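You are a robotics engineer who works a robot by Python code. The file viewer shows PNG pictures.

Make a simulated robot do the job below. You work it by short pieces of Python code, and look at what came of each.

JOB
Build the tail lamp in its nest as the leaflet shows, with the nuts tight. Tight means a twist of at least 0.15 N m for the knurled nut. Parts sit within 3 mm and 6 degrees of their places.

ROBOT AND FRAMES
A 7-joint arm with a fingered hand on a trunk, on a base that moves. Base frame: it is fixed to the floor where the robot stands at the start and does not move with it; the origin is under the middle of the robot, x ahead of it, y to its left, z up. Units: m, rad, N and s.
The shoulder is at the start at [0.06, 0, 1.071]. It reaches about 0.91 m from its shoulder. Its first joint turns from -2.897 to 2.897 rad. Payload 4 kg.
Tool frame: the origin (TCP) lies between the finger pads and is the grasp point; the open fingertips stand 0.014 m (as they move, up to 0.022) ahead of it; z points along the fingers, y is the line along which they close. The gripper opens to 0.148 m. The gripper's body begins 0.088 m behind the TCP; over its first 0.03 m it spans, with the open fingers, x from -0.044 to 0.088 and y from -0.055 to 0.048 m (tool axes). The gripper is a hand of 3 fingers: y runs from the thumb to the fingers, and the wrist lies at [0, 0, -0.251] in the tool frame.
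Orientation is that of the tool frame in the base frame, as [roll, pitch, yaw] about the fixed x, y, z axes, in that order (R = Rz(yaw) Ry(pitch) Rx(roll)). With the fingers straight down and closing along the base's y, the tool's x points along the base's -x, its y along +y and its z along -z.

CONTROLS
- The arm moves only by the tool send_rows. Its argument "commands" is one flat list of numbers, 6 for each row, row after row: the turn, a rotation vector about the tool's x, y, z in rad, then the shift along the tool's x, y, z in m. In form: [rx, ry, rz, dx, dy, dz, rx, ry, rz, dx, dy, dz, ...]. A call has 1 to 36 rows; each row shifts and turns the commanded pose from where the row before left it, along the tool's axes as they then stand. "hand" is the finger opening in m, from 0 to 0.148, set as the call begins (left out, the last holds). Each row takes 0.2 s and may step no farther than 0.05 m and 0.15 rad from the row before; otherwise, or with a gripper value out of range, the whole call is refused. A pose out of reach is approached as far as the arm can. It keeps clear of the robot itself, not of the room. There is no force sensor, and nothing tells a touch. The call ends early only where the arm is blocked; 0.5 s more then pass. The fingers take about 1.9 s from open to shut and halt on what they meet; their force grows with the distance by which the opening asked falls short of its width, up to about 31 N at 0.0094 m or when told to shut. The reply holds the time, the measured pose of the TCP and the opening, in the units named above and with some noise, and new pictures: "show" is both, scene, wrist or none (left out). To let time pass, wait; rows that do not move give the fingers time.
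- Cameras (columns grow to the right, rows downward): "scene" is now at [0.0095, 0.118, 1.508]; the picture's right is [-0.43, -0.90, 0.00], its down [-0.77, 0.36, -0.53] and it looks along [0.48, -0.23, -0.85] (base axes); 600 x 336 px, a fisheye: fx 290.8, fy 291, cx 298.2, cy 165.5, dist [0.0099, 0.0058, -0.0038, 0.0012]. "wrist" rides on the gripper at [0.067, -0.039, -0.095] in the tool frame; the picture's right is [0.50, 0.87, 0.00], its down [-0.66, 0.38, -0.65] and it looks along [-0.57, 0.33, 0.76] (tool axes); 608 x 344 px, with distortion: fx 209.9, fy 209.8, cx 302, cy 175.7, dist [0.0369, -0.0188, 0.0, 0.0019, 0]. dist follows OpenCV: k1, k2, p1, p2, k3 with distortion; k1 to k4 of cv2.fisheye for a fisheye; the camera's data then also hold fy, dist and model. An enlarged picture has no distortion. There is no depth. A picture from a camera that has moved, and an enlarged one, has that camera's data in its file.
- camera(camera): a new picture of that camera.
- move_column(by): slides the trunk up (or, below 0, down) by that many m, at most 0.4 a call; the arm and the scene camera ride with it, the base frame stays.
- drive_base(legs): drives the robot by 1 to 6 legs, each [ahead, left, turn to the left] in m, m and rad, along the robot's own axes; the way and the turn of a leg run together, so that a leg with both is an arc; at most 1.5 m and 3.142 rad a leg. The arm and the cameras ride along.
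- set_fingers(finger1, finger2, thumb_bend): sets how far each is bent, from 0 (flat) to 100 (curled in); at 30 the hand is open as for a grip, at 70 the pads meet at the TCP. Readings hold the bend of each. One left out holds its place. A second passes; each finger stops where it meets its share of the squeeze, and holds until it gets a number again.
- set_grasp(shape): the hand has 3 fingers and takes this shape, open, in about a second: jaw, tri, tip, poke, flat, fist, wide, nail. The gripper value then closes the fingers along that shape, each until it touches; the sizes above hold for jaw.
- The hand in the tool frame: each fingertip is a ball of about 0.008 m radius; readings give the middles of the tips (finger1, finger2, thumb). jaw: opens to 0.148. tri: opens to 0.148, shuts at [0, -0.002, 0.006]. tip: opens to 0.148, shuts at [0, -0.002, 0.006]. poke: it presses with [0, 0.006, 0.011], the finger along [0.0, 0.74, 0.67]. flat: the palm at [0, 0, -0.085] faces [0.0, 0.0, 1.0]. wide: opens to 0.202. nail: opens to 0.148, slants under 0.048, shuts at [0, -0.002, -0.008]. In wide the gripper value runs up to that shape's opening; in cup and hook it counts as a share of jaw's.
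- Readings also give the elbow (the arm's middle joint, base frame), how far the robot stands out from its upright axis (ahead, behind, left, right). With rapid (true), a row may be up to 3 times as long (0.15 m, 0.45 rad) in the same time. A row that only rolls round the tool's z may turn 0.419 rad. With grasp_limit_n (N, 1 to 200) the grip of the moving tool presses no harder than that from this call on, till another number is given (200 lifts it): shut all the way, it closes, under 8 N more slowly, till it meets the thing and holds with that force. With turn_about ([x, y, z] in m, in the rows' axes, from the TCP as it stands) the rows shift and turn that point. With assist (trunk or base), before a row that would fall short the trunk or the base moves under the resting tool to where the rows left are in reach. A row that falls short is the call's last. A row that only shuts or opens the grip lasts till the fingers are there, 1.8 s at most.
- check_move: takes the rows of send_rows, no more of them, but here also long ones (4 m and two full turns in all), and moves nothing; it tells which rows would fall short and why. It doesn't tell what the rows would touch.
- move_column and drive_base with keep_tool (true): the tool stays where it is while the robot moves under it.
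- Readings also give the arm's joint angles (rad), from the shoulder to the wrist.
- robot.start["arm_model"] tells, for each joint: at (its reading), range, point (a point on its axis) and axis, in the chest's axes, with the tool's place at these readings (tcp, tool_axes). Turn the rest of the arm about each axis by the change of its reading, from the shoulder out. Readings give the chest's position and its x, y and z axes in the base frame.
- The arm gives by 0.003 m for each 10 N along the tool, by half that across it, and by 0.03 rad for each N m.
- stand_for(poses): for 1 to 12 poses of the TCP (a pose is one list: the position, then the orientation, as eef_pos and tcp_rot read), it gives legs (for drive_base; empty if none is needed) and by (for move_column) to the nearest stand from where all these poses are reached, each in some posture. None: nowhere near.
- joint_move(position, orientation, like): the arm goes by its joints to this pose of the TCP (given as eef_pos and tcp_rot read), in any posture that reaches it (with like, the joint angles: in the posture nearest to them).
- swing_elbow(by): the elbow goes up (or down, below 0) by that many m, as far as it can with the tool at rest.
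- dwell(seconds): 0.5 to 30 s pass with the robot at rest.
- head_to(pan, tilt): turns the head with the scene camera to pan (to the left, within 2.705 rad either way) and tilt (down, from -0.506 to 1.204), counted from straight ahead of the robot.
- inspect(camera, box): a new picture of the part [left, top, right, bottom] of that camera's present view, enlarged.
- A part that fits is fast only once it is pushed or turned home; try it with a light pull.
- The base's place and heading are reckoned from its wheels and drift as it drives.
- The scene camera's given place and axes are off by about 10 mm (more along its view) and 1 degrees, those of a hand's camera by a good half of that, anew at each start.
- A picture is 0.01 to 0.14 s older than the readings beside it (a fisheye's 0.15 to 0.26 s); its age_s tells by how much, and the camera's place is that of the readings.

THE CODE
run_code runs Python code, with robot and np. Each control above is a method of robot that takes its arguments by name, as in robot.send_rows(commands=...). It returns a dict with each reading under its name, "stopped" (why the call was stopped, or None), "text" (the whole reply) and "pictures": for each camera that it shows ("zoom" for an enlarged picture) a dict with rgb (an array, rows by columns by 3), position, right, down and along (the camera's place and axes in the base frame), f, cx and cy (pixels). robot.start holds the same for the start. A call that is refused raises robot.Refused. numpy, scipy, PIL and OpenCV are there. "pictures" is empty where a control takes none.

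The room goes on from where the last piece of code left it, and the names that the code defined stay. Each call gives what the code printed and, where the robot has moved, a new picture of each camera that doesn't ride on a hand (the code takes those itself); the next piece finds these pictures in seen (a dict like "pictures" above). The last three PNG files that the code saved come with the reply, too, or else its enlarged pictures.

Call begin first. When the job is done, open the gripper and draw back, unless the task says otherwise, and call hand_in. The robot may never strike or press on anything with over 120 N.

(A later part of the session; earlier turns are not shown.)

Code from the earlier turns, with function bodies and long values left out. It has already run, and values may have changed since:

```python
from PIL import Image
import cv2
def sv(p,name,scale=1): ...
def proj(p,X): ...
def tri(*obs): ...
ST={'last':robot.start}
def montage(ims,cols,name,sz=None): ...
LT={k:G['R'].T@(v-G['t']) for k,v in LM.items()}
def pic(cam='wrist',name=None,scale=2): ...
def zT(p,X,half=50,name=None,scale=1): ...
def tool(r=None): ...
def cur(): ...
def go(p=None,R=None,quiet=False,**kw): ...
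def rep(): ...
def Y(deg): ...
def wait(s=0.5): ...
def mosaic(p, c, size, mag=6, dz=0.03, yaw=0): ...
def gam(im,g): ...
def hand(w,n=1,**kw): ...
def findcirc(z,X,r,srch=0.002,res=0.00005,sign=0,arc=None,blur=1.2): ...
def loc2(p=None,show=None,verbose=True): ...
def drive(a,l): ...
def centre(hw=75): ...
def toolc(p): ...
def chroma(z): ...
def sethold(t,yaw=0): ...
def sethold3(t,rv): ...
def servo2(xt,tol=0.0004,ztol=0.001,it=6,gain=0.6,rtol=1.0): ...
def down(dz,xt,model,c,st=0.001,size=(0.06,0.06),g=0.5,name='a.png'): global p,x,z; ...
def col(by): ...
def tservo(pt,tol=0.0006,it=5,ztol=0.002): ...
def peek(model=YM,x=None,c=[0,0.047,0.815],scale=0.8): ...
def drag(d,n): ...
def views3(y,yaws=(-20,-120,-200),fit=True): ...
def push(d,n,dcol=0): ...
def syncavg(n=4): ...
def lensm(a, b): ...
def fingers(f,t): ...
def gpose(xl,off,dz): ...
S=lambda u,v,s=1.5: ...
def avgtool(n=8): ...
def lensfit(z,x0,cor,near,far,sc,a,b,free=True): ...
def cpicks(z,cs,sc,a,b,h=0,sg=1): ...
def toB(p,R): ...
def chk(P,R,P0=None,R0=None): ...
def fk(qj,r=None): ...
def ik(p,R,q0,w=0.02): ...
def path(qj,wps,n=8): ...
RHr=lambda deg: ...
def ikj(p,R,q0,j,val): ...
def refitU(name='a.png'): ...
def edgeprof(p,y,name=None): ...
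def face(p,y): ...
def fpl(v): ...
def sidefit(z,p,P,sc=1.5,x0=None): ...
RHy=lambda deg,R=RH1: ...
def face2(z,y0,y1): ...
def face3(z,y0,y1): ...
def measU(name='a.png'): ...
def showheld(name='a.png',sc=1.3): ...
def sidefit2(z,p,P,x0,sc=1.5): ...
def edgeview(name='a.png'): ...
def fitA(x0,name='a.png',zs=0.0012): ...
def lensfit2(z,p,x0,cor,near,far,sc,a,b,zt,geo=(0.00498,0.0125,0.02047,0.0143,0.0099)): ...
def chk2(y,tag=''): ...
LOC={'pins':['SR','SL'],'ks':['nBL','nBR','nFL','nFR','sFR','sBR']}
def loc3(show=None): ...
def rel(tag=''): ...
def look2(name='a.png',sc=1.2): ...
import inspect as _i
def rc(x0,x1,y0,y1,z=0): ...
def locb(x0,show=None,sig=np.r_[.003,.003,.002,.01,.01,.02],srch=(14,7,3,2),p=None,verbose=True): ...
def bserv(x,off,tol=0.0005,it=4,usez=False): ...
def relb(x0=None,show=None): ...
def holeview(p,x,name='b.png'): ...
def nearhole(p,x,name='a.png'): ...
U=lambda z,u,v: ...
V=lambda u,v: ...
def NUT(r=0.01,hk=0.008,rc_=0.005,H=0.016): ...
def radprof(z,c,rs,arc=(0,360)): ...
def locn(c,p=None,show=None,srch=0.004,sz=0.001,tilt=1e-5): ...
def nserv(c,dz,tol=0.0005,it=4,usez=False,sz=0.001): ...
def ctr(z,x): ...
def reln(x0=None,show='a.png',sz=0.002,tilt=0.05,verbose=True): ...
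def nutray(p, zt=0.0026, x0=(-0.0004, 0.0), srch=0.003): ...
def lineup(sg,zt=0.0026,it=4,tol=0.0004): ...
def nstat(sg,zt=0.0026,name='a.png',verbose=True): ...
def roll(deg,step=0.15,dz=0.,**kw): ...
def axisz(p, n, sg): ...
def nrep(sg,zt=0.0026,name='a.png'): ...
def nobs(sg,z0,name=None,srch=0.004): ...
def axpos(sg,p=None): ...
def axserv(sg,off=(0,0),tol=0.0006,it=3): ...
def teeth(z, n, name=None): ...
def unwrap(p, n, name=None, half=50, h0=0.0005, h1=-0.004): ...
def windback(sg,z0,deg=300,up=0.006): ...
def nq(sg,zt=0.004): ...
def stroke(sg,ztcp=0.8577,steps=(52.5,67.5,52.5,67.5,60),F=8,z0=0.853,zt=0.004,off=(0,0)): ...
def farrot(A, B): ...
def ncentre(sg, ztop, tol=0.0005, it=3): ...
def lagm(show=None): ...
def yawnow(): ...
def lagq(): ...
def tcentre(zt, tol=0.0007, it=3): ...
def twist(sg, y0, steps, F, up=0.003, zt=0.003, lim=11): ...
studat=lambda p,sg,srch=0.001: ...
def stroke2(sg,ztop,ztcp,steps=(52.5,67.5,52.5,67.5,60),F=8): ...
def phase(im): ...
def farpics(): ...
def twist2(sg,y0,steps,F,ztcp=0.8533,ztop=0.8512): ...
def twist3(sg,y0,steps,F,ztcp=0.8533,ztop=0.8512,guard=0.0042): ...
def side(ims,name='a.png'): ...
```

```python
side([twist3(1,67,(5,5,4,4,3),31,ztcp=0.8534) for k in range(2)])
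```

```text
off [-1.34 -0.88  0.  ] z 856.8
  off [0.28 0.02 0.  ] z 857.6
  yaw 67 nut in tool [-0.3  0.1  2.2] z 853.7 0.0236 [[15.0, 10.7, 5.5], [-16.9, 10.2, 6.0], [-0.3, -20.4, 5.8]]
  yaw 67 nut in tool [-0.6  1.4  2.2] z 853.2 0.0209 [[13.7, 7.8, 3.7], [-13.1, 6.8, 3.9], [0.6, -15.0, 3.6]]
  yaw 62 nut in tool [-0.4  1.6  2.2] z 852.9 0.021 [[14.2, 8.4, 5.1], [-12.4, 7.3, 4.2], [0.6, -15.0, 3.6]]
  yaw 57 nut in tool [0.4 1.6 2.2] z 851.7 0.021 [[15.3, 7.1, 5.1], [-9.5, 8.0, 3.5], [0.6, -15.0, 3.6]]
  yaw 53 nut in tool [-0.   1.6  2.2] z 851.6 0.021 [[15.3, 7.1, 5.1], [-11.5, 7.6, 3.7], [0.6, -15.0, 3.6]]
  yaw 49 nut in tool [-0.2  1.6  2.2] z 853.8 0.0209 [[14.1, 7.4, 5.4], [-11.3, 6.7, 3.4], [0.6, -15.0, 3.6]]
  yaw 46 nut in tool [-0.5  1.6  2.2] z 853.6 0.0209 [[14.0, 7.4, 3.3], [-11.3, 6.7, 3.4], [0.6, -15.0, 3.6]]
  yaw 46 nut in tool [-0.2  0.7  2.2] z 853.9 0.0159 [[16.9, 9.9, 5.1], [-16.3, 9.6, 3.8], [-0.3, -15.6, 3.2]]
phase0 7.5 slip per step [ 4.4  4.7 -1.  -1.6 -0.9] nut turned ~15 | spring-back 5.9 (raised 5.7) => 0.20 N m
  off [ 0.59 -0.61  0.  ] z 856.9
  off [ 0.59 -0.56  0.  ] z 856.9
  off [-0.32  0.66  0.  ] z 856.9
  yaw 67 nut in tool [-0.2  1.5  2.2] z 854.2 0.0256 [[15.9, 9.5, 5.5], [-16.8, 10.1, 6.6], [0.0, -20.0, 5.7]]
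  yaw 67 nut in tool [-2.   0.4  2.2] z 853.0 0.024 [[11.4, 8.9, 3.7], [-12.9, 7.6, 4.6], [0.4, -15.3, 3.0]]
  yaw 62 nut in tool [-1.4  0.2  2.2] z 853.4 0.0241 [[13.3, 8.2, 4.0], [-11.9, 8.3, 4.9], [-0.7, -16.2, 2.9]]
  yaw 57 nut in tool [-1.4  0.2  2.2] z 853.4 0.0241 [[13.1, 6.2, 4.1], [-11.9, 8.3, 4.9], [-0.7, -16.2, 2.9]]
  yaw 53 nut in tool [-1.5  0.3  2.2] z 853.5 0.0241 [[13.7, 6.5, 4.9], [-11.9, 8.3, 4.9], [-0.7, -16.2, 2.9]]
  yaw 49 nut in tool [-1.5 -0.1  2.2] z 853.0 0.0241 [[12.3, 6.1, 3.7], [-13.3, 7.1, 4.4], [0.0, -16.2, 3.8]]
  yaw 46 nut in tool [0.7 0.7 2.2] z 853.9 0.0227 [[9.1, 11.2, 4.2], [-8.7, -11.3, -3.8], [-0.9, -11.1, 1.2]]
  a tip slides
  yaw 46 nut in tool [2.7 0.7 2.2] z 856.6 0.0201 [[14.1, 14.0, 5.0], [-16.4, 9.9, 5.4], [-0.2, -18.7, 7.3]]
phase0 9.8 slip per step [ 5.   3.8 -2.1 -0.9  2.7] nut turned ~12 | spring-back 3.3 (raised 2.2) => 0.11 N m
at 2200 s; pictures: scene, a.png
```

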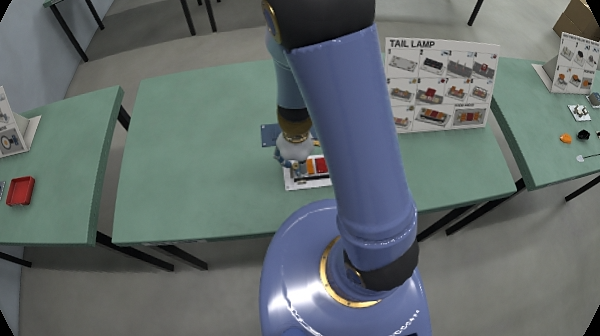

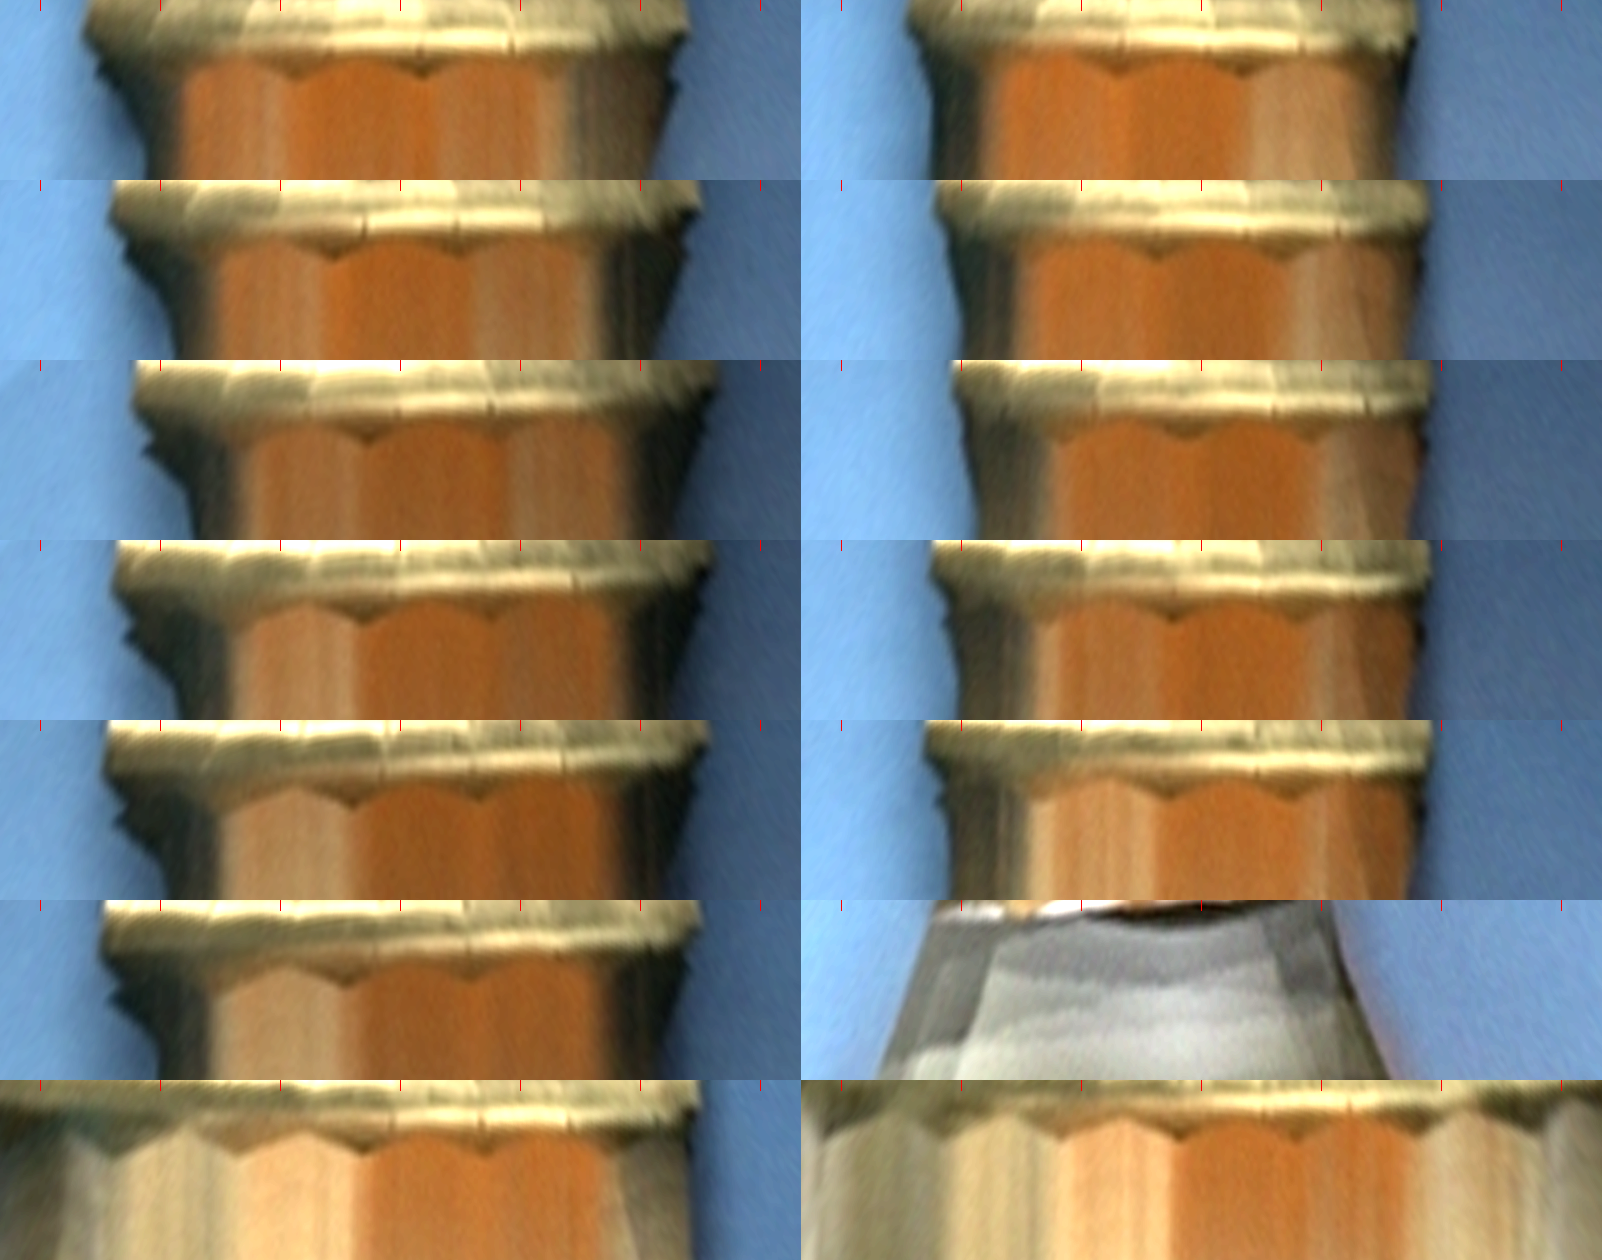

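```python
src=_i.getsource(twist3).replace("hand(0.0,n=3,grasp_limit_n=F)","hand(0.011,n=3,grasp_limit_n=F)");exec(src)
col(0.002);side([twist3(1,65,(5,4,3,2),31,ztcp=0.8532)])
```

```text
off [-0.52  0.22  0.  ] z 859.8
  yaw 65 nut in tool [-0.4  0.8  2. ] z 853.9 0.022 [[15.9, 9.9, 5.9], [-16.4, 9.9, 5.4], [0.1, -19.2, 6.0]]
  yaw 65 nut in tool [-2.3  1.1  2. ] z 852.0 0.0203 [[13.8, 7.4, 3.7], [-14.1, 8.3, 4.8], [0.3, -14.4, 5.0]]
  yaw 60 nut in tool [-2.3  1.6  2. ] z 852.0 0.0208 [[13.3, 6.1, 4.7], [-13.5, 8.8, 4.0], [-0.4, -14.9, 4.2]]
  yaw 56 nut in tool [1.6 0.6 2. ] z 852.1 0.0193 [[-5.0, 13.5, -1.6], [-11.0, 5.6, 2.9], [0.1, -16.0, 4.6]]
  a tip slides
  yaw 56 nut in tool [ 0.3 -0.4  2. ] z 852.4 0.0221 [[15.9, 11.6, 6.2], [-17.8, 9.8, 3.3], [-0.4, -22.4, 4.8]]
phase0 13.9 slip per step [4.6 3.7] nut turned ~1 | spring-back -1.1 (raised 0.2) => -0.04 N m
at 2215 s; pictures: scene, a.png
```

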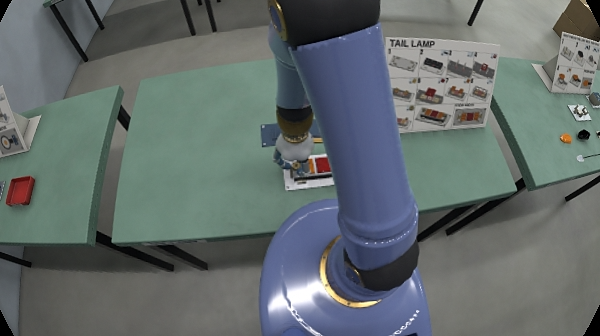

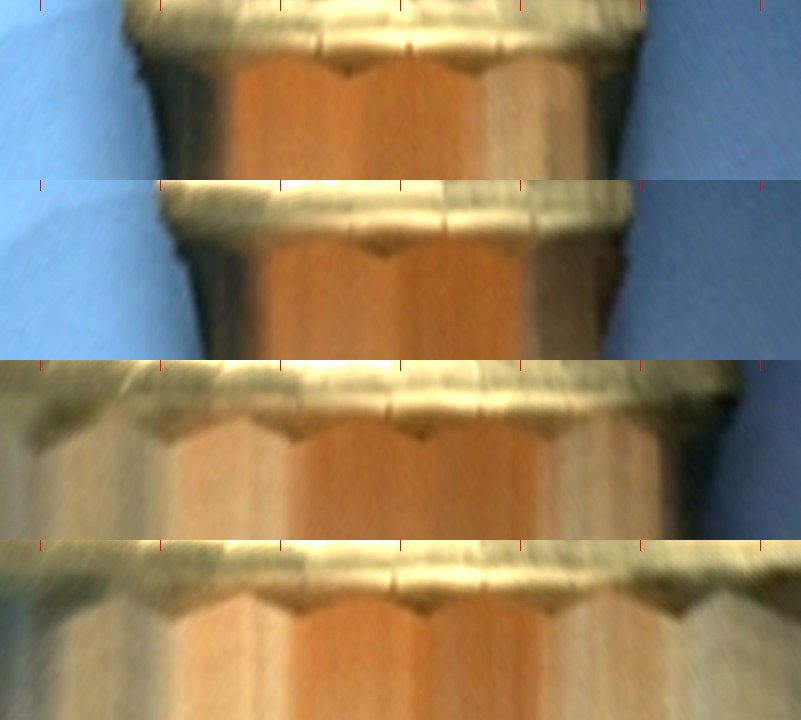

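```python
col(0.002);side([twist3(1,64,(4,3,2),25,ztcp=0.8538,guard=0.0035)])
```

```text
off [-0.85 -1.07  0.  ] z 859.8
  off [0.26 0.16 0.  ] z 859.6
  yaw 64 nut in tool [-0.7  0.1  2.6] z 853.1 0.023 [[17.3, 9.2, 6.0], [-16.3, 10.6, 5.8], [-0.2, -19.8, 5.6]]
  yaw 64 nut in tool [-1.8  0.4  2.6] z 852.7 0.0197 [[12.6, 8.5, 5.4], [-13.3, 7.3, 5.1], [0.3, -16.5, 4.1]]
  yaw 60 nut in tool [-1.6  0.4  2.6] z 852.4 0.0198 [[12.6, 8.5, 5.4], [-11.7, 8.0, 5.6], [0.3, -16.5, 4.1]]
  yaw 57 nut in tool [-1.8  0.5  2.6] z 851.8 0.0202 [[13.6, 8.1, 4.1], [-12.0, 7.9, 4.2], [0.3, -16.5, 4.1]]
  yaw 55 nut in tool [-1.5  0.3  2.6] z 852.3 0.0201 [[13.6, 8.3, 4.8], [-12.0, 7.9, 4.2], [0.3, -16.5, 4.1]]
  yaw 55 nut in tool [0.  0.6 2.6] z 853.8 0.0171 [[16.6, 10.4, 5.0], [-16.6, 9.7, 4.2], [0.5, -17.9, 6.6]]
phase0 0.5 slip per step [3.5 2.1 2.5] nut turned ~1 | spring-back 1.0 (raised 2.0) => 0.03 N m
at 2233 s; pictures: scene, a.png
```

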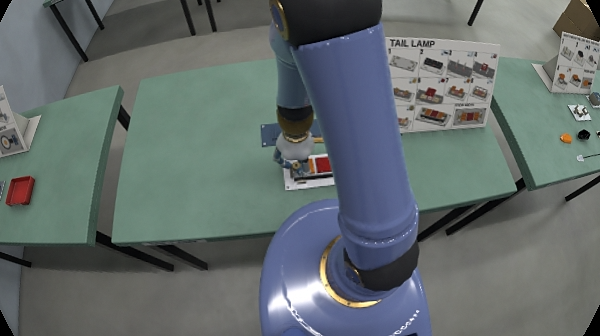

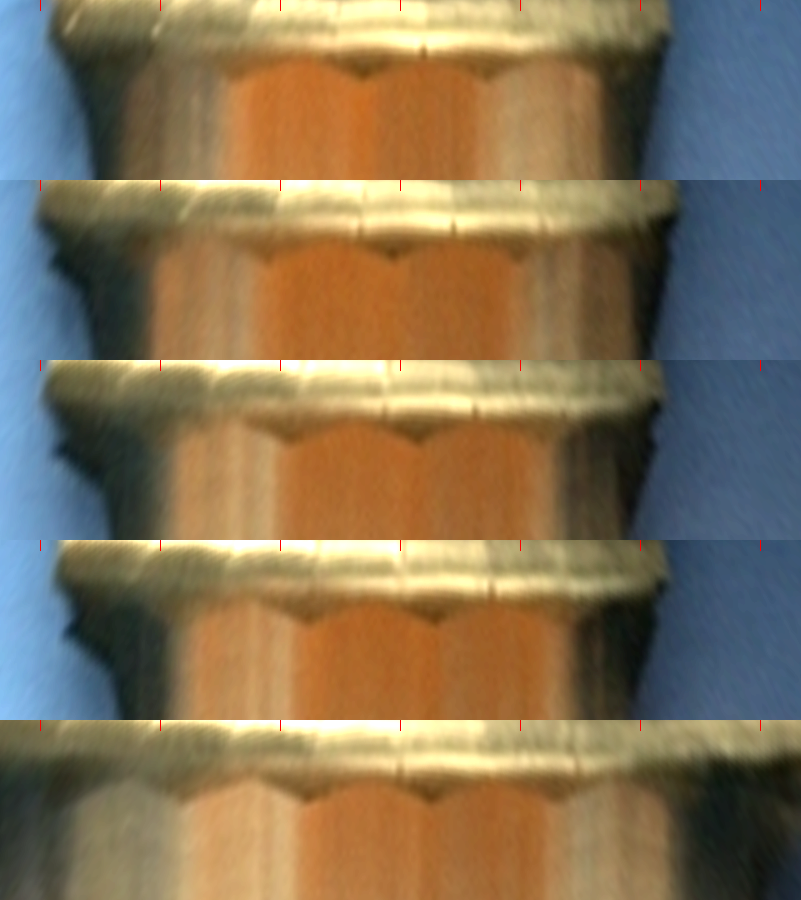

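```python
col(0.002);side([twist3(1,69,(4,4,3,3,3),31,ztcp=0.8540,guard=0.0042)])
```

```text
off [-0.75 -0.79  0.  ] z 859.9
  off [ 0.32 -1.56  0.  ] z 858.8
  off [0.5 0.5 0. ] z 859.3
  yaw 69 nut in tool [-1.3  0.6  2.8] z 856.4 0.0246 [[16.5, 9.7, 5.6], [-17.2, 9.9, 5.6], [-0.4, -18.7, 6.5]]
  yaw 68 nut in tool [-2.4  1.3  2.8] z 855.5 0.0217 [[12.2, 5.5, 3.1], [-14.5, 8.4, 4.7], [-0.1, -15.0, 4.1]]
  yaw 65 nut in tool [-2.5  2.3  2.8] z 854.0 0.0221 [[12.2, 5.5, 3.1], [-14.3, 9.3, 4.4], [-0.3, -13.1, 2.5]]
  yaw 61 nut in tool [-2.5  2.2  2.8] z 853.9 0.0221 [[13.0, 6.0, 3.5], [-14.3, 9.3, 4.4], [-0.3, -13.1, 2.5]]
  yaw 58 nut in tool [-2.6  2.1  2.8] z 853.8 0.0221 [[12.1, 6.1, 3.8], [-14.3, 8.8, 4.0], [-0.3, -13.1, 2.5]]
  yaw 55 nut in tool [-2.2  2.6  2.8] z 853.6 0.0221 [[12.1, 6.8, 3.7], [-15.2, 8.0, 4.1], [-0.3, -13.1, 2.5]]
  yaw 52 nut in tool [-2.7  2.   2.8] z 854.0 0.0221 [[12.1, 6.8, 3.7], [-15.2, 8.0, 4.1], [-0.3, -13.1, 2.5]]
  yaw 52 nut in tool [0.1 2.5 2.8] z 857.4 0.0176 [[17.0, 10.4, 4.6], [-16.4, 10.3, 6.9], [0.4, -17.5, 6.1]]
phase0 10.4 slip per step [ 3.7  3.4  1.  -0.6 -2.5] nut turned ~12 | spring-back 6.9 (raised 6.4) => 0.23 N m
at 2253 s; pictures: scene, a.png
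```

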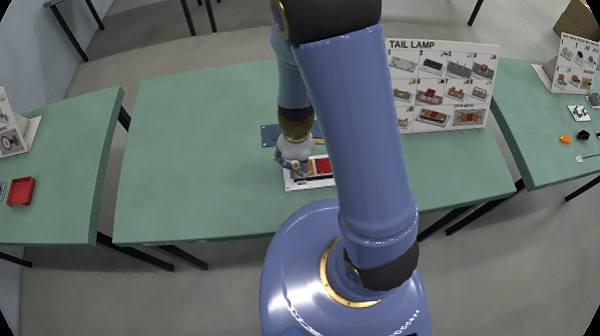

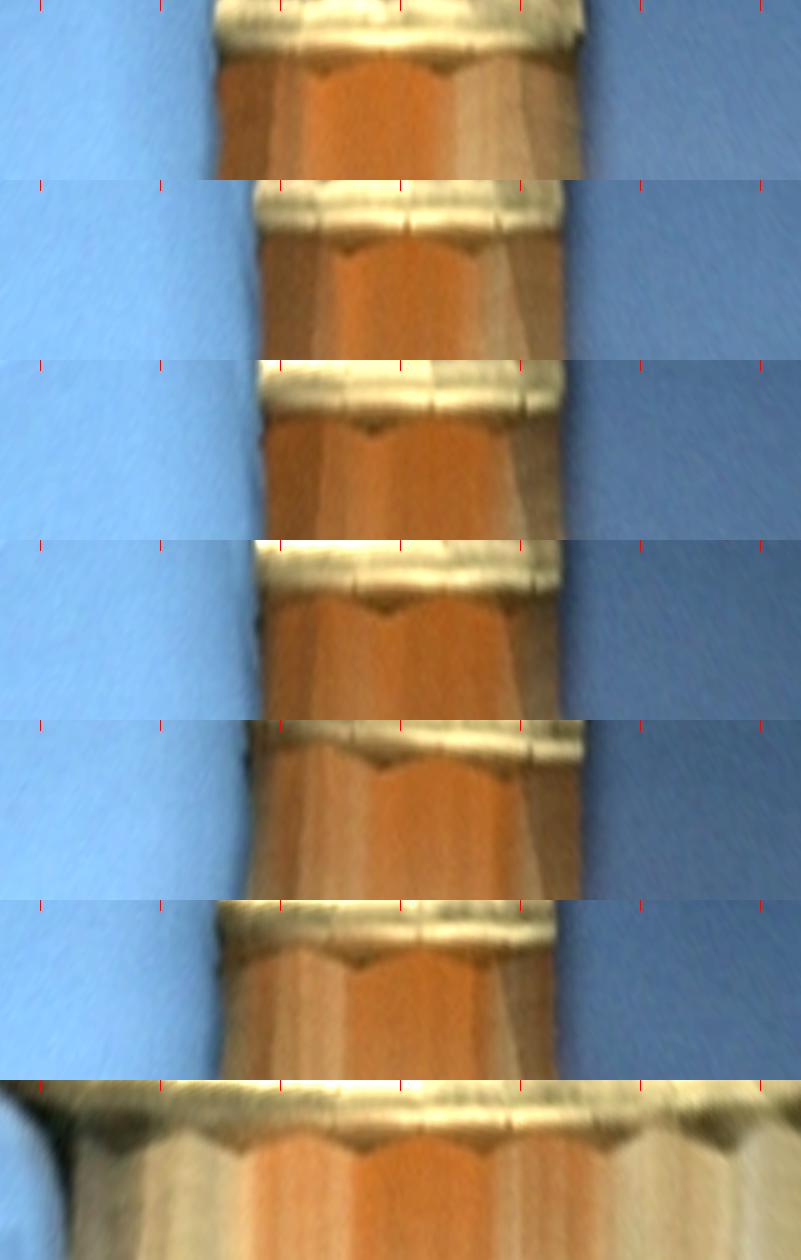

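```python
print(ST['last']['trunk travel left (down, up)']);col(0.02);hand(0.032,n=2)
go((0.003,0.0,0.885),Y(-30),quiet=True,step=0.02);go((0,-0.079,0.882),Y(-113),step=0.02);wait();syncavg()
print(ST['last']['trunk travel left (down, up)'],ST['last']['joint angles'])
tcentre(tool()[0][2]-0.8513,it=2,tol=0.001);col(0.861-tool()[0][2]);tcentre(tool()[0][2]-0.8513,it=2)
p,n=nq(-1,tool()[0][2]-0.8513);im=unwrap(p,n);print(phase(im));Image.fromarray(im).save('a.png');sv(p,'w.png',2)
```

```text
[-0.561, 0.029]
t 2261.3 T [ 0.0018 -0.0791  0.874 ] err [ 1.8 -0.1 -8. ] rot [ 2. -6. -3.] w 0.032 bend [61.0, 61.0, 61.0] j7 -0.796
[-0.581, 0.009] [-0.49, 0.646, -0.808, 2.395, 1.08, 0.52, -0.796]
  off [-3.35 -1.22  0.  ] z 875.0
  off [-0.14  0.2   0.  ] z 875.1
  off [-0.09 -0.18  0.  ] z 861.2
  yaw -113 nut in tool [-1.5  0.9 10. ] z 861.3 0.032 [[20.3, 12.0, 5.4], [-20.4, 11.4, 6.2], [1.2, -23.9, 5.8]]
2.6435483865940594
at 2268 s; pictures: scene, a.png, w.png
```

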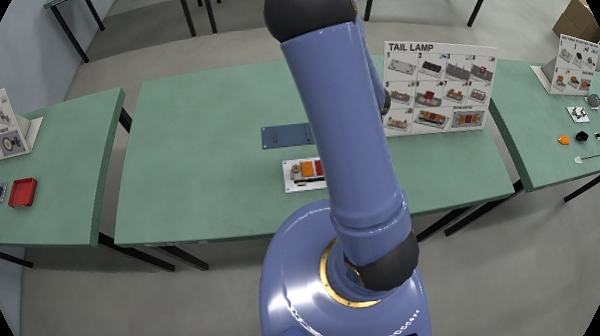

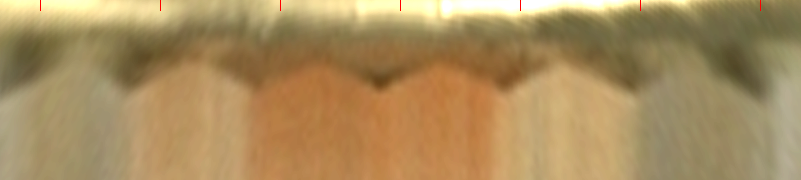

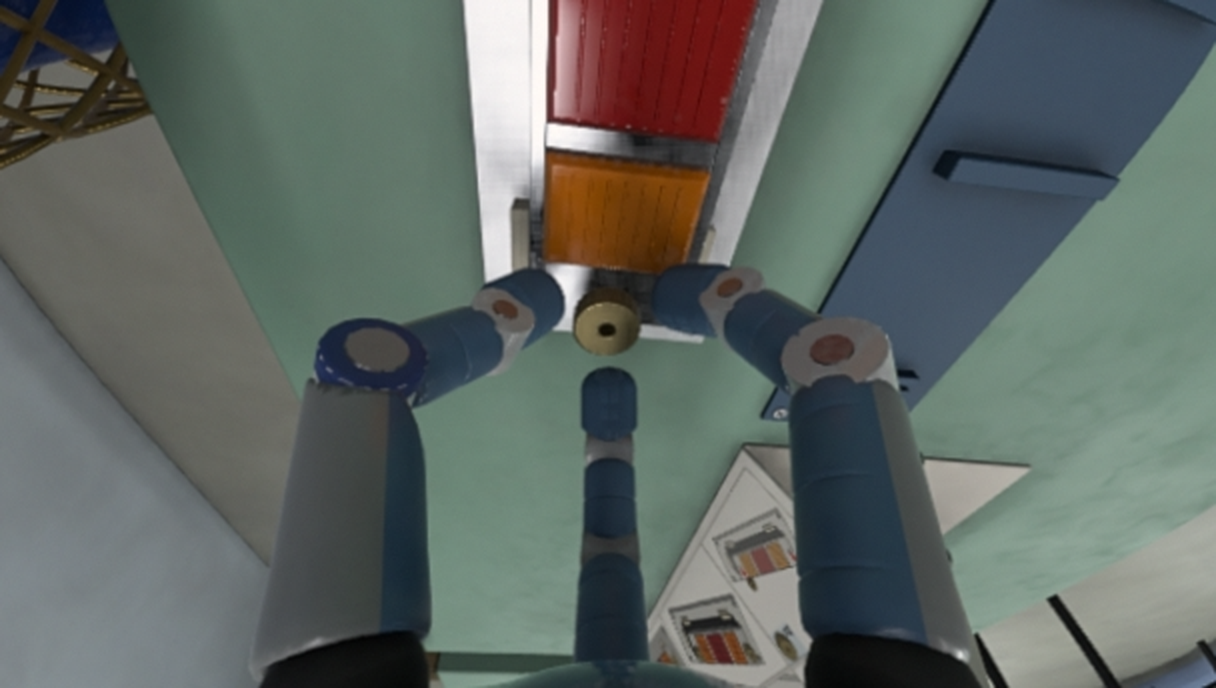

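```python
side([twist3(-1,-119,(4,4,3,3,2),31,ztcp=0.8538,ztop=0.8513,guard=0.0042)])
```

```text
off [-0.    1.07  0.  ] z 861.6
  off [-0.15 -0.13  0.  ] z 861.4
  yaw -119 nut in tool [-1.4  1.4  2.5] z 854.0 0.0233 [[16.9, 10.7, 6.8], [-17.1, 10.7, 5.8], [-0.2, -19.9, 6.3]]
  yaw -119 nut in tool [-2.4  1.6  2.5] z 852.0 0.0208 [[11.4, 8.5, 3.5], [-13.5, 7.0, 3.9], [0.6, -15.0, 3.5]]
  yaw -123 nut in tool [-2.1  1.2  2.5] z 852.3 0.0208 [[12.7, 6.5, 4.6], [-11.2, 8.6, 4.6], [0.6, -15.0, 3.5]]
  yaw -127 nut in tool [-1.9  1.1  2.5] z 853.2 0.0208 [[13.1, 6.1, 3.2], [-11.2, 8.6, 4.6], [0.6, -15.0, 3.5]]
  yaw -130 nut in tool [-1.7  1.2  2.5] z 853.5 0.0208 [[13.4, 6.4, 3.6], [-11.2, 8.6, 4.6], [0.6, -15.0, 3.5]]
  yaw -133 nut in tool [-1.6  1.   2.5] z 852.8 0.0208 [[13.4, 6.4, 3.6], [-11.2, 8.6, 4.6], [0.6, -15.0, 3.5]]
  yaw -134 nut in tool [-1.7  0.9  2.5] z 853.5 0.0208 [[13.2, 7.0, 4.6], [-11.5, 7.9, 4.1], [0.6, -15.0, 3.5]]
  yaw -135 nut in tool [-0.8  1.8  2.5] z 853.7 0.017 [[18.0, 10.0, 3.9], [-18.2, 11.3, 3.7], [0.1, -16.6, 4.4]]
phase0 7.6 slip per step [ 4.6  4.1  2.7  1.3 -1.9] nut turned ~5 | spring-back 8.0 (raised 8.5) => 0.27 N m
at 2288 s; pictures: scene, a.png
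```

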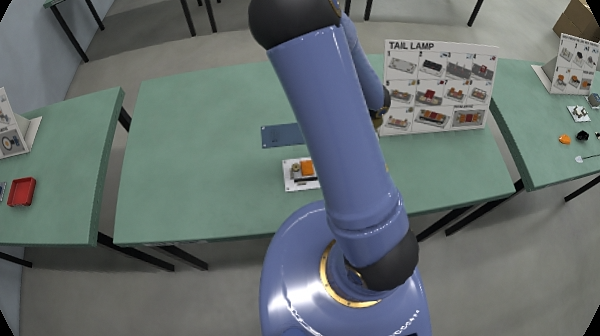

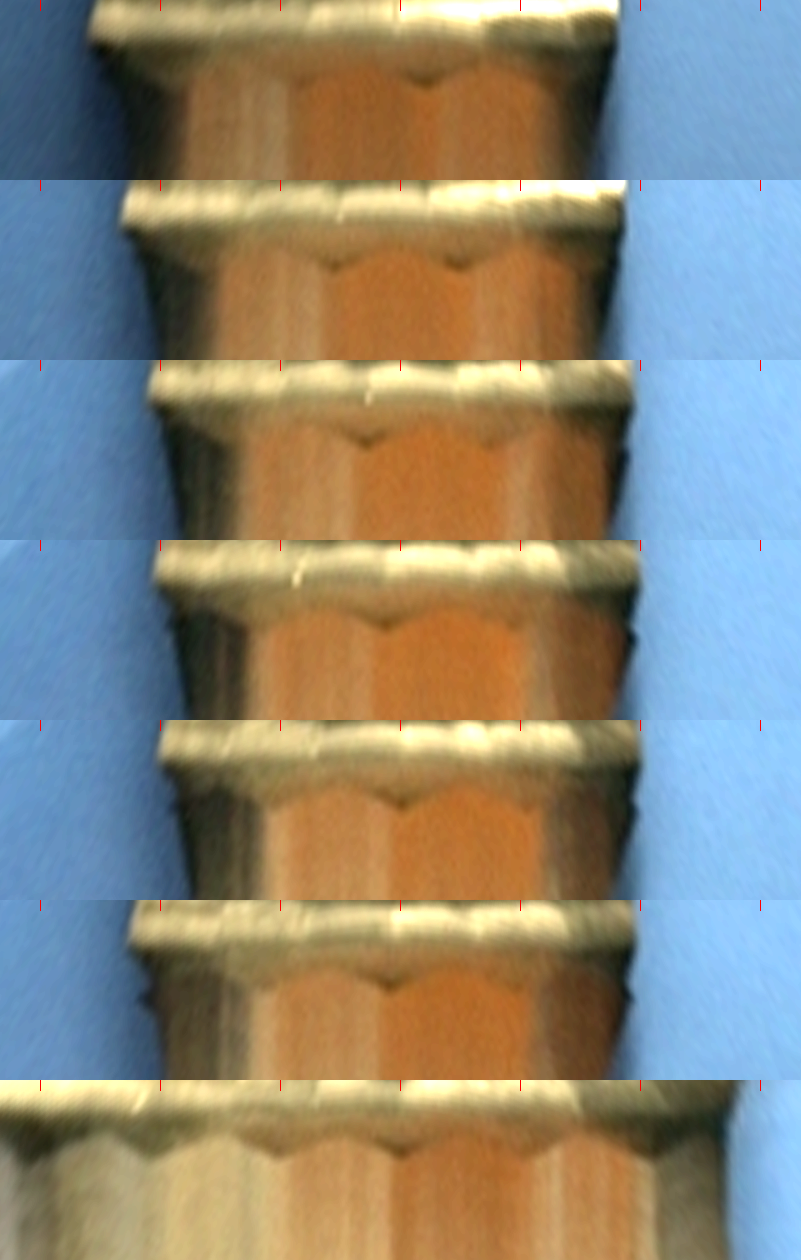

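```python
print(ST['last']['trunk travel left (down, up)']);col(0.012);hand(0.04,n=2,grasp_limit_n=8);go(cur()[0]+[0,0,0.03],step=0.01);wait();syncavg();go((0,-0.04,0.905),Y(-100),hand=0.148);wait()
LOC['pins']=[];LOC['ks']=list(LT.keys());VW=[]
for P,yw in (((-0.02,0.0,0.90),-30),((0.0,0.03,0.905),-120),((0.045,0.0,0.89),-210)):
    go(P,Y(yw),quiet=True);wait();p=loc2();z=mosaic(p,(0,0,0.822),(0.21,0.075),mag=5,dz=0.032);VW.append((p,z));rep()
o={1:[],-1:[]}
for p,z in VW:
    for sg in (1,-1):
        c2,s2,im=findcirc(z,[0,sg*0.07885,0.8509],0.00285,srch=0.003,res=0.00006,sign=1);o[sg].append((z,*proj(z,c2)[0]))
for sg in (1,-1): X,e=tri(*o[sg]);print('nut',sg,(X*1000+[0,0,.4]).round(2),(e*1000).round(2))
for v,nm in zip(VW,'abc'): Image.fromarray(gam(v[1]['rgb'],0.7)).save(nm+'.png')
```

```text
[-0.565, 0.025]
t 2291.0 T [-0.0004 -0.078   0.9005] err [-0.1  0.1 -0.3] rot [1. 3. 1.] w 0.041 bend [59.0, 59.0, 59.0] j7 -0.356
t 2297.3 T [ 0.0005 -0.0393  0.9051] err [0.5 0.7 0.1] rot [-1.  6. -4.] w 0.142 bend [30.0, 31.0, 32.0] j7 -0.716
  marks ['nFL', 'nFR', 'sFL', 'sFR', 'sBR'] corr [ 1.8  1.4  1.6 -0.7 -0.2  0.7] res [0.04 0.04 0.06 0.31 0.29]
t 2300.6 T [-0.0196  0.0013  0.9014] err [0.4 1.3 1.4] rot [ 0. -1. -4.] w 0.1477 bend [30.0, 30.0, 30.0] j7 -1.588
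  marks ['nBL', 'nBR', 'nFR', 'sFR', 'sBR'] corr [-1.  -0.2  2.1 -0.9  0.   0.2] res [0.01 0.09 0.12 0.15 0.07]
t 2304.2 T [-0.0004  0.0295  0.9044] err [-0.4 -0.5 -0.6] rot [-1.  2.  4.] w 0.1477 bend [30.0, 30.0, 30.0] j7 -0.213
  marks ['nBR', 'sFL', 'sFR'] corr [ 0.4  3.3  1.7 -0.2  0.2  0.5] res [0.13 0.03 0.06]
t 2307.7 T [ 0.0449 -0.0012  0.8905] err [-0.1 -1.2  0.5] rot [ 3.  3. -5.] w 0.1477 bend [30.0, 30.0, 30.0] j7 1.105
nut 1 [  0.47  79.18 851.71] [0.38 0.14 0.38]
nut -1 [  0.5  -78.33 851.55] [0.21 0.29 0.19]
at 2308 s; pictures: scene, a.png, b.png, c.png
```

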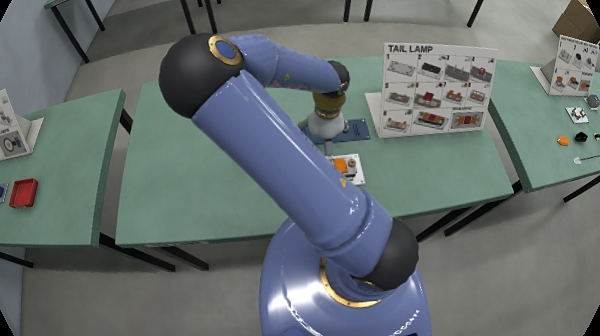

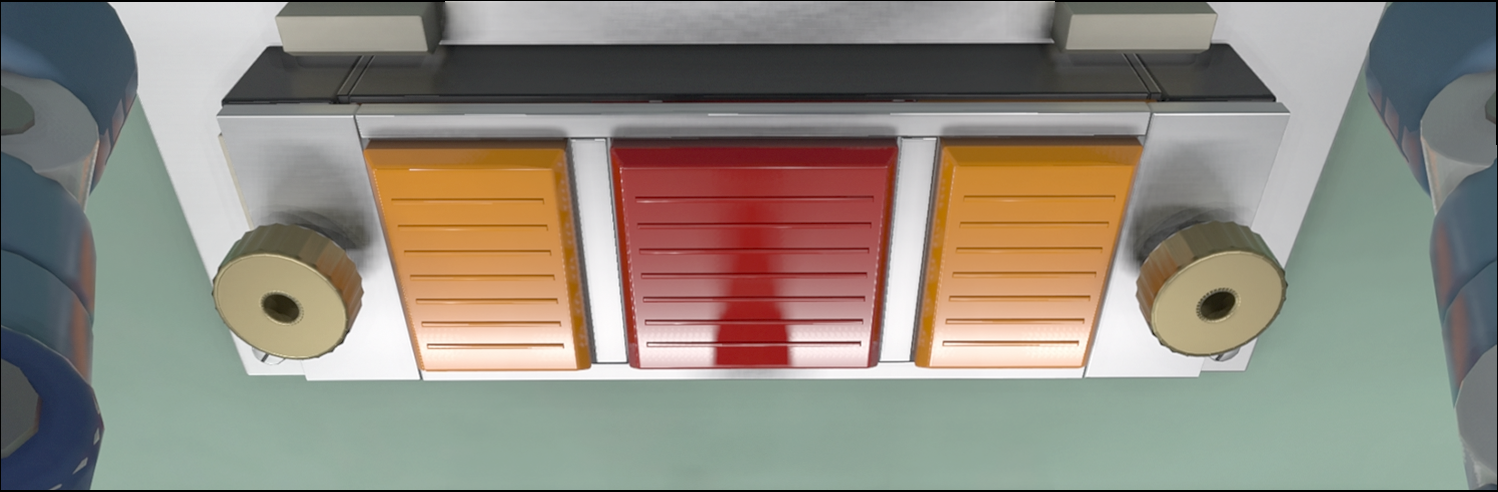

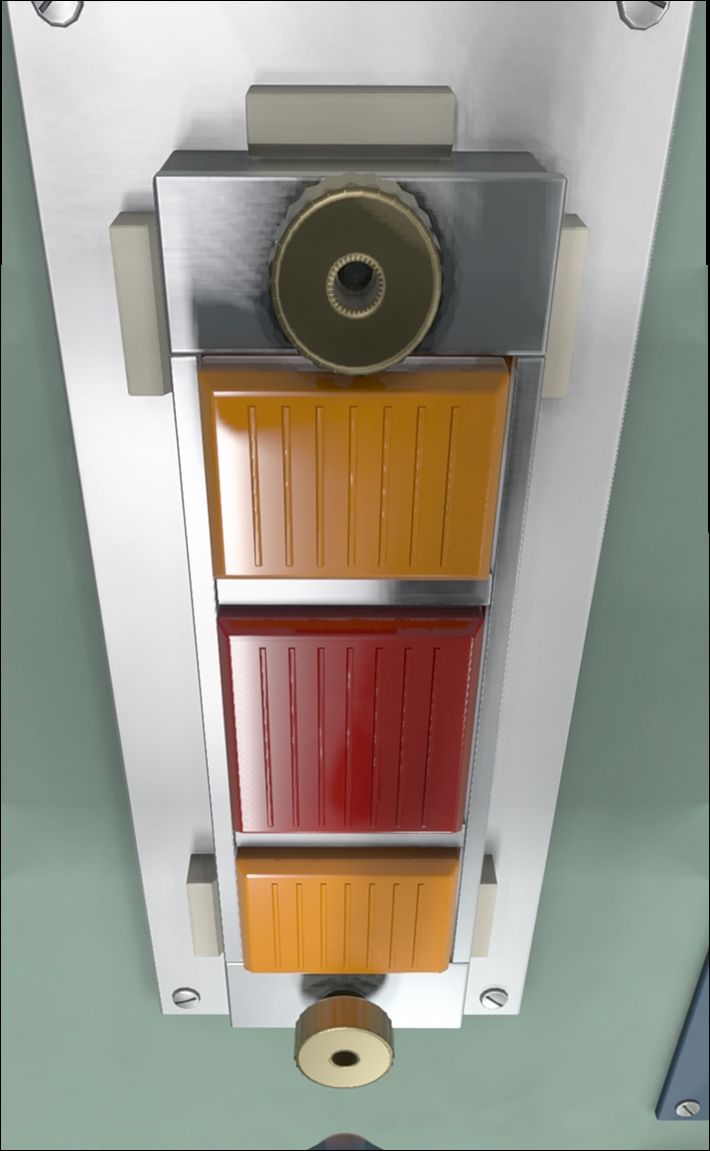

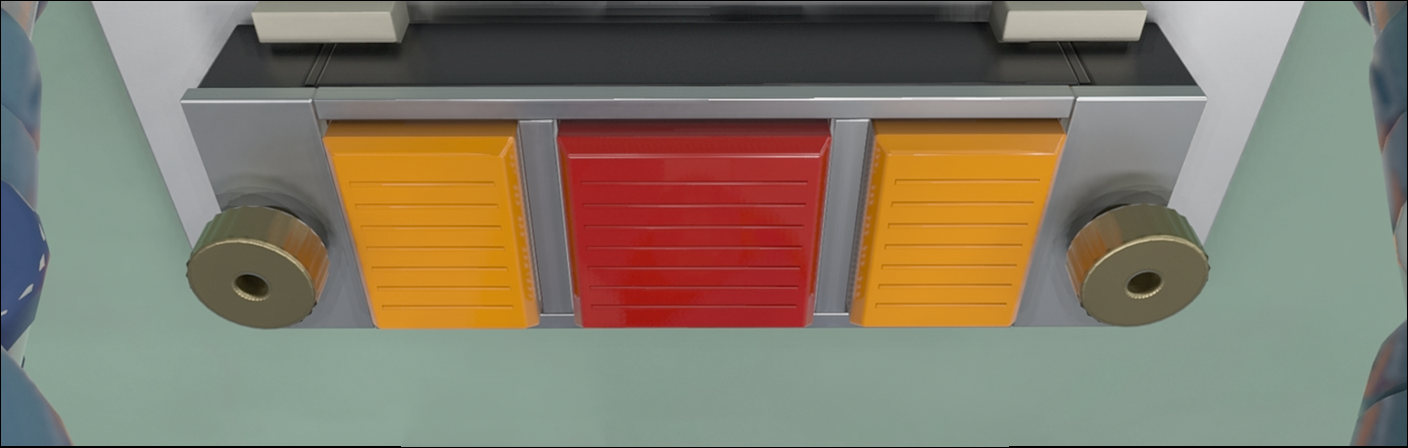

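```python
go((0.05,0.0,0.92),Y(-210),quiet=True,hand=0.148);go((0.15,0.02,0.90),Y(-210),quiet=True);go((0.155,0.02,0.86),Y(-210));wait()
p=loc2();ims=[gam(zT(p,(0.0005,sg*0.0788,0.838),32)['rgb'],0.6) for sg in(1,-1)];montage(ims,2,'a.png',(790,450))
z=mosaic(p,(0,0,0.812),(0.2,0.06),mag=6,dz=0.04);Image.fromarray(gam(cv2.resize(z['rgb'],None,fx=1.4,fy=1.4,interpolation=cv2.INTER_CUBIC),0.65)).save('b.png')
go((0.15,0.02,0.93),Y(-210),quiet=True);go((0.10,0.15,0.98),Y(-140),quiet=True);go((0.04,0.30,1.02),Y(-70));wait(1)
r=robot.head_to(pan=-0.15,tilt=1.0);s=pic('scene','s.png');print(ST['last']['gripper_width'])
```

```text
t 2310.2 T [0.1532 0.0195 0.8569] err [-1.8 -0.5 -3.1] rot [ 4.  4. -1.] w 0.1477 bend [30.0, 30.0, 30.0] j7 1.314
  marks ['nBL', 'nBR', 'sBL', 'sBR'] corr [ 1.9 -1.8  1.3 -0.8  0.3 -0.2] res [0.1  0.12 0.04 0.03]
t 2316.3 T [0.0389 0.302  1.0196] err [-1.1  2.  -0.4] rot [-3.  5.  1.] w 0.1477 bend [30.0, 30.0, 30.0] j7 -0.012
0.1477
at 2318 s; pictures: scene, a.png, b.png, s.png
```

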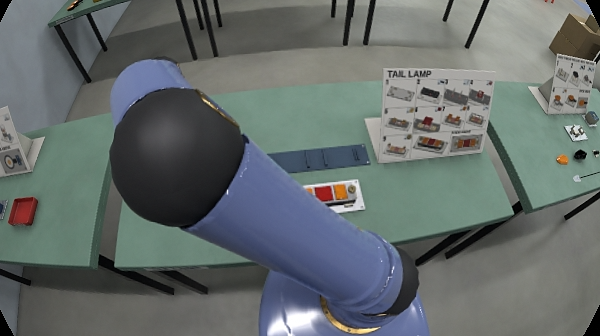

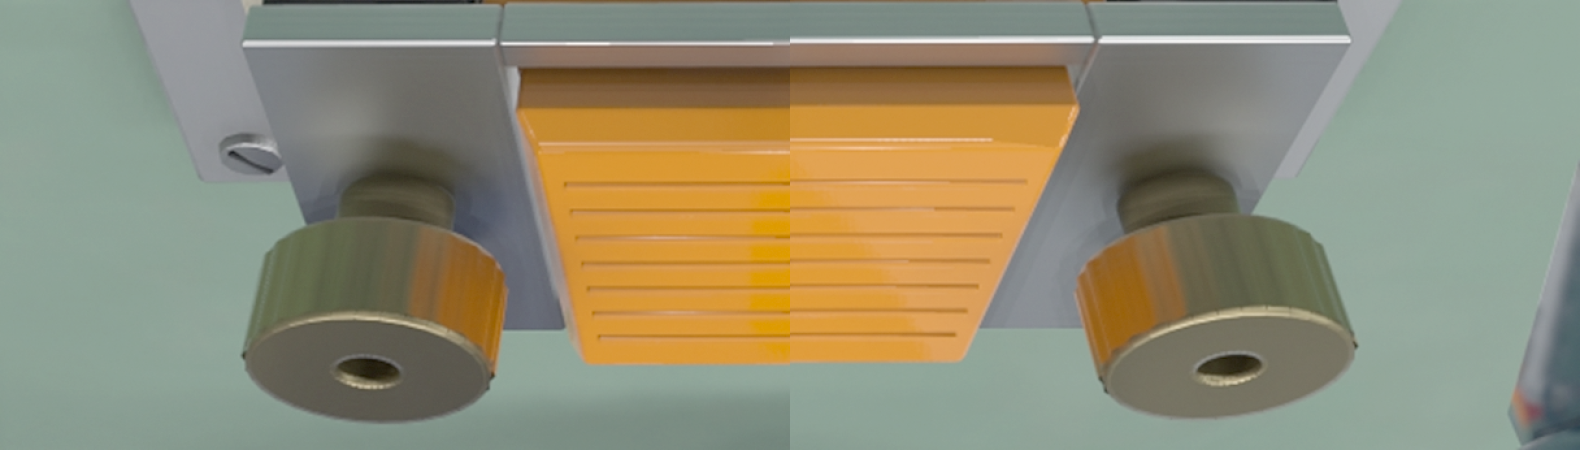

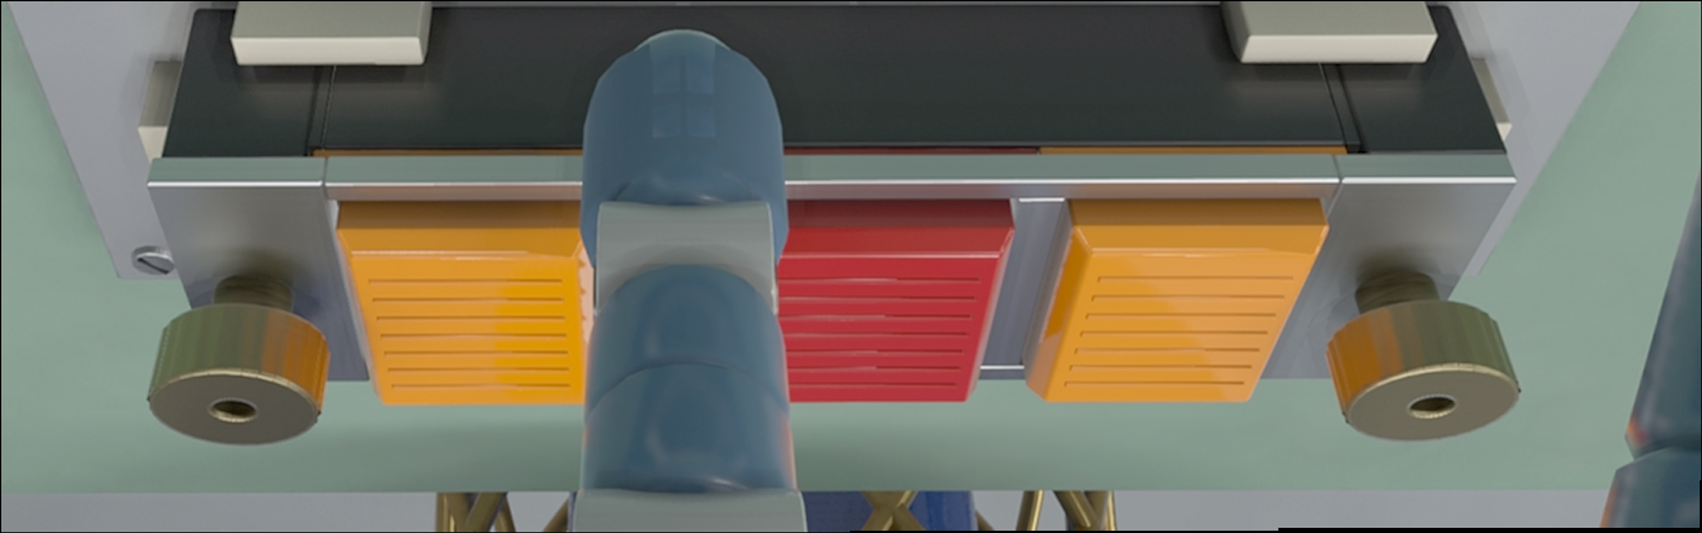

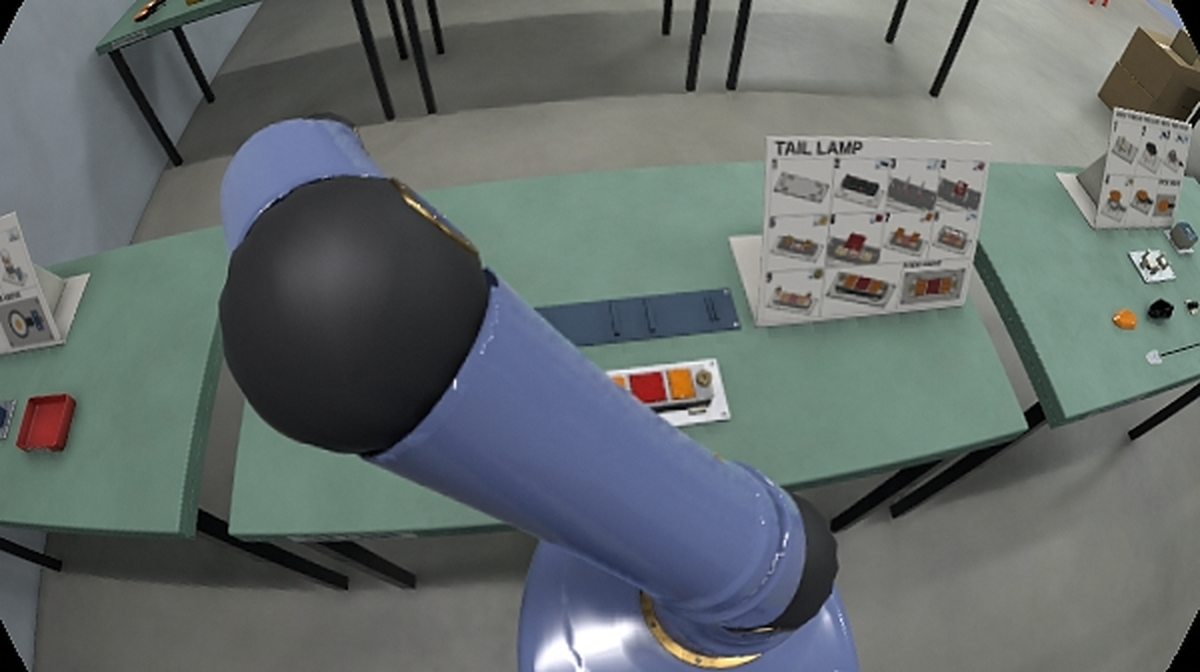

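```python
drive(-0.2,0);wait(2);s=pic('scene','s.png');p=pic('wrist','w.png');print(ST['last']['gripper_width'],tool()[0])
z=zT(s,(0,0,0.83),45);sv(z,'a.png',1.5)
```

```text
None [-0.0507, -0.028, -0.193] T base [-0.5589 -0.0179  0.    ]
0.1477 [-0.1568  0.2945  1.0196]
at 2322 s; pictures: scene, s.png, w.png, a.png
```

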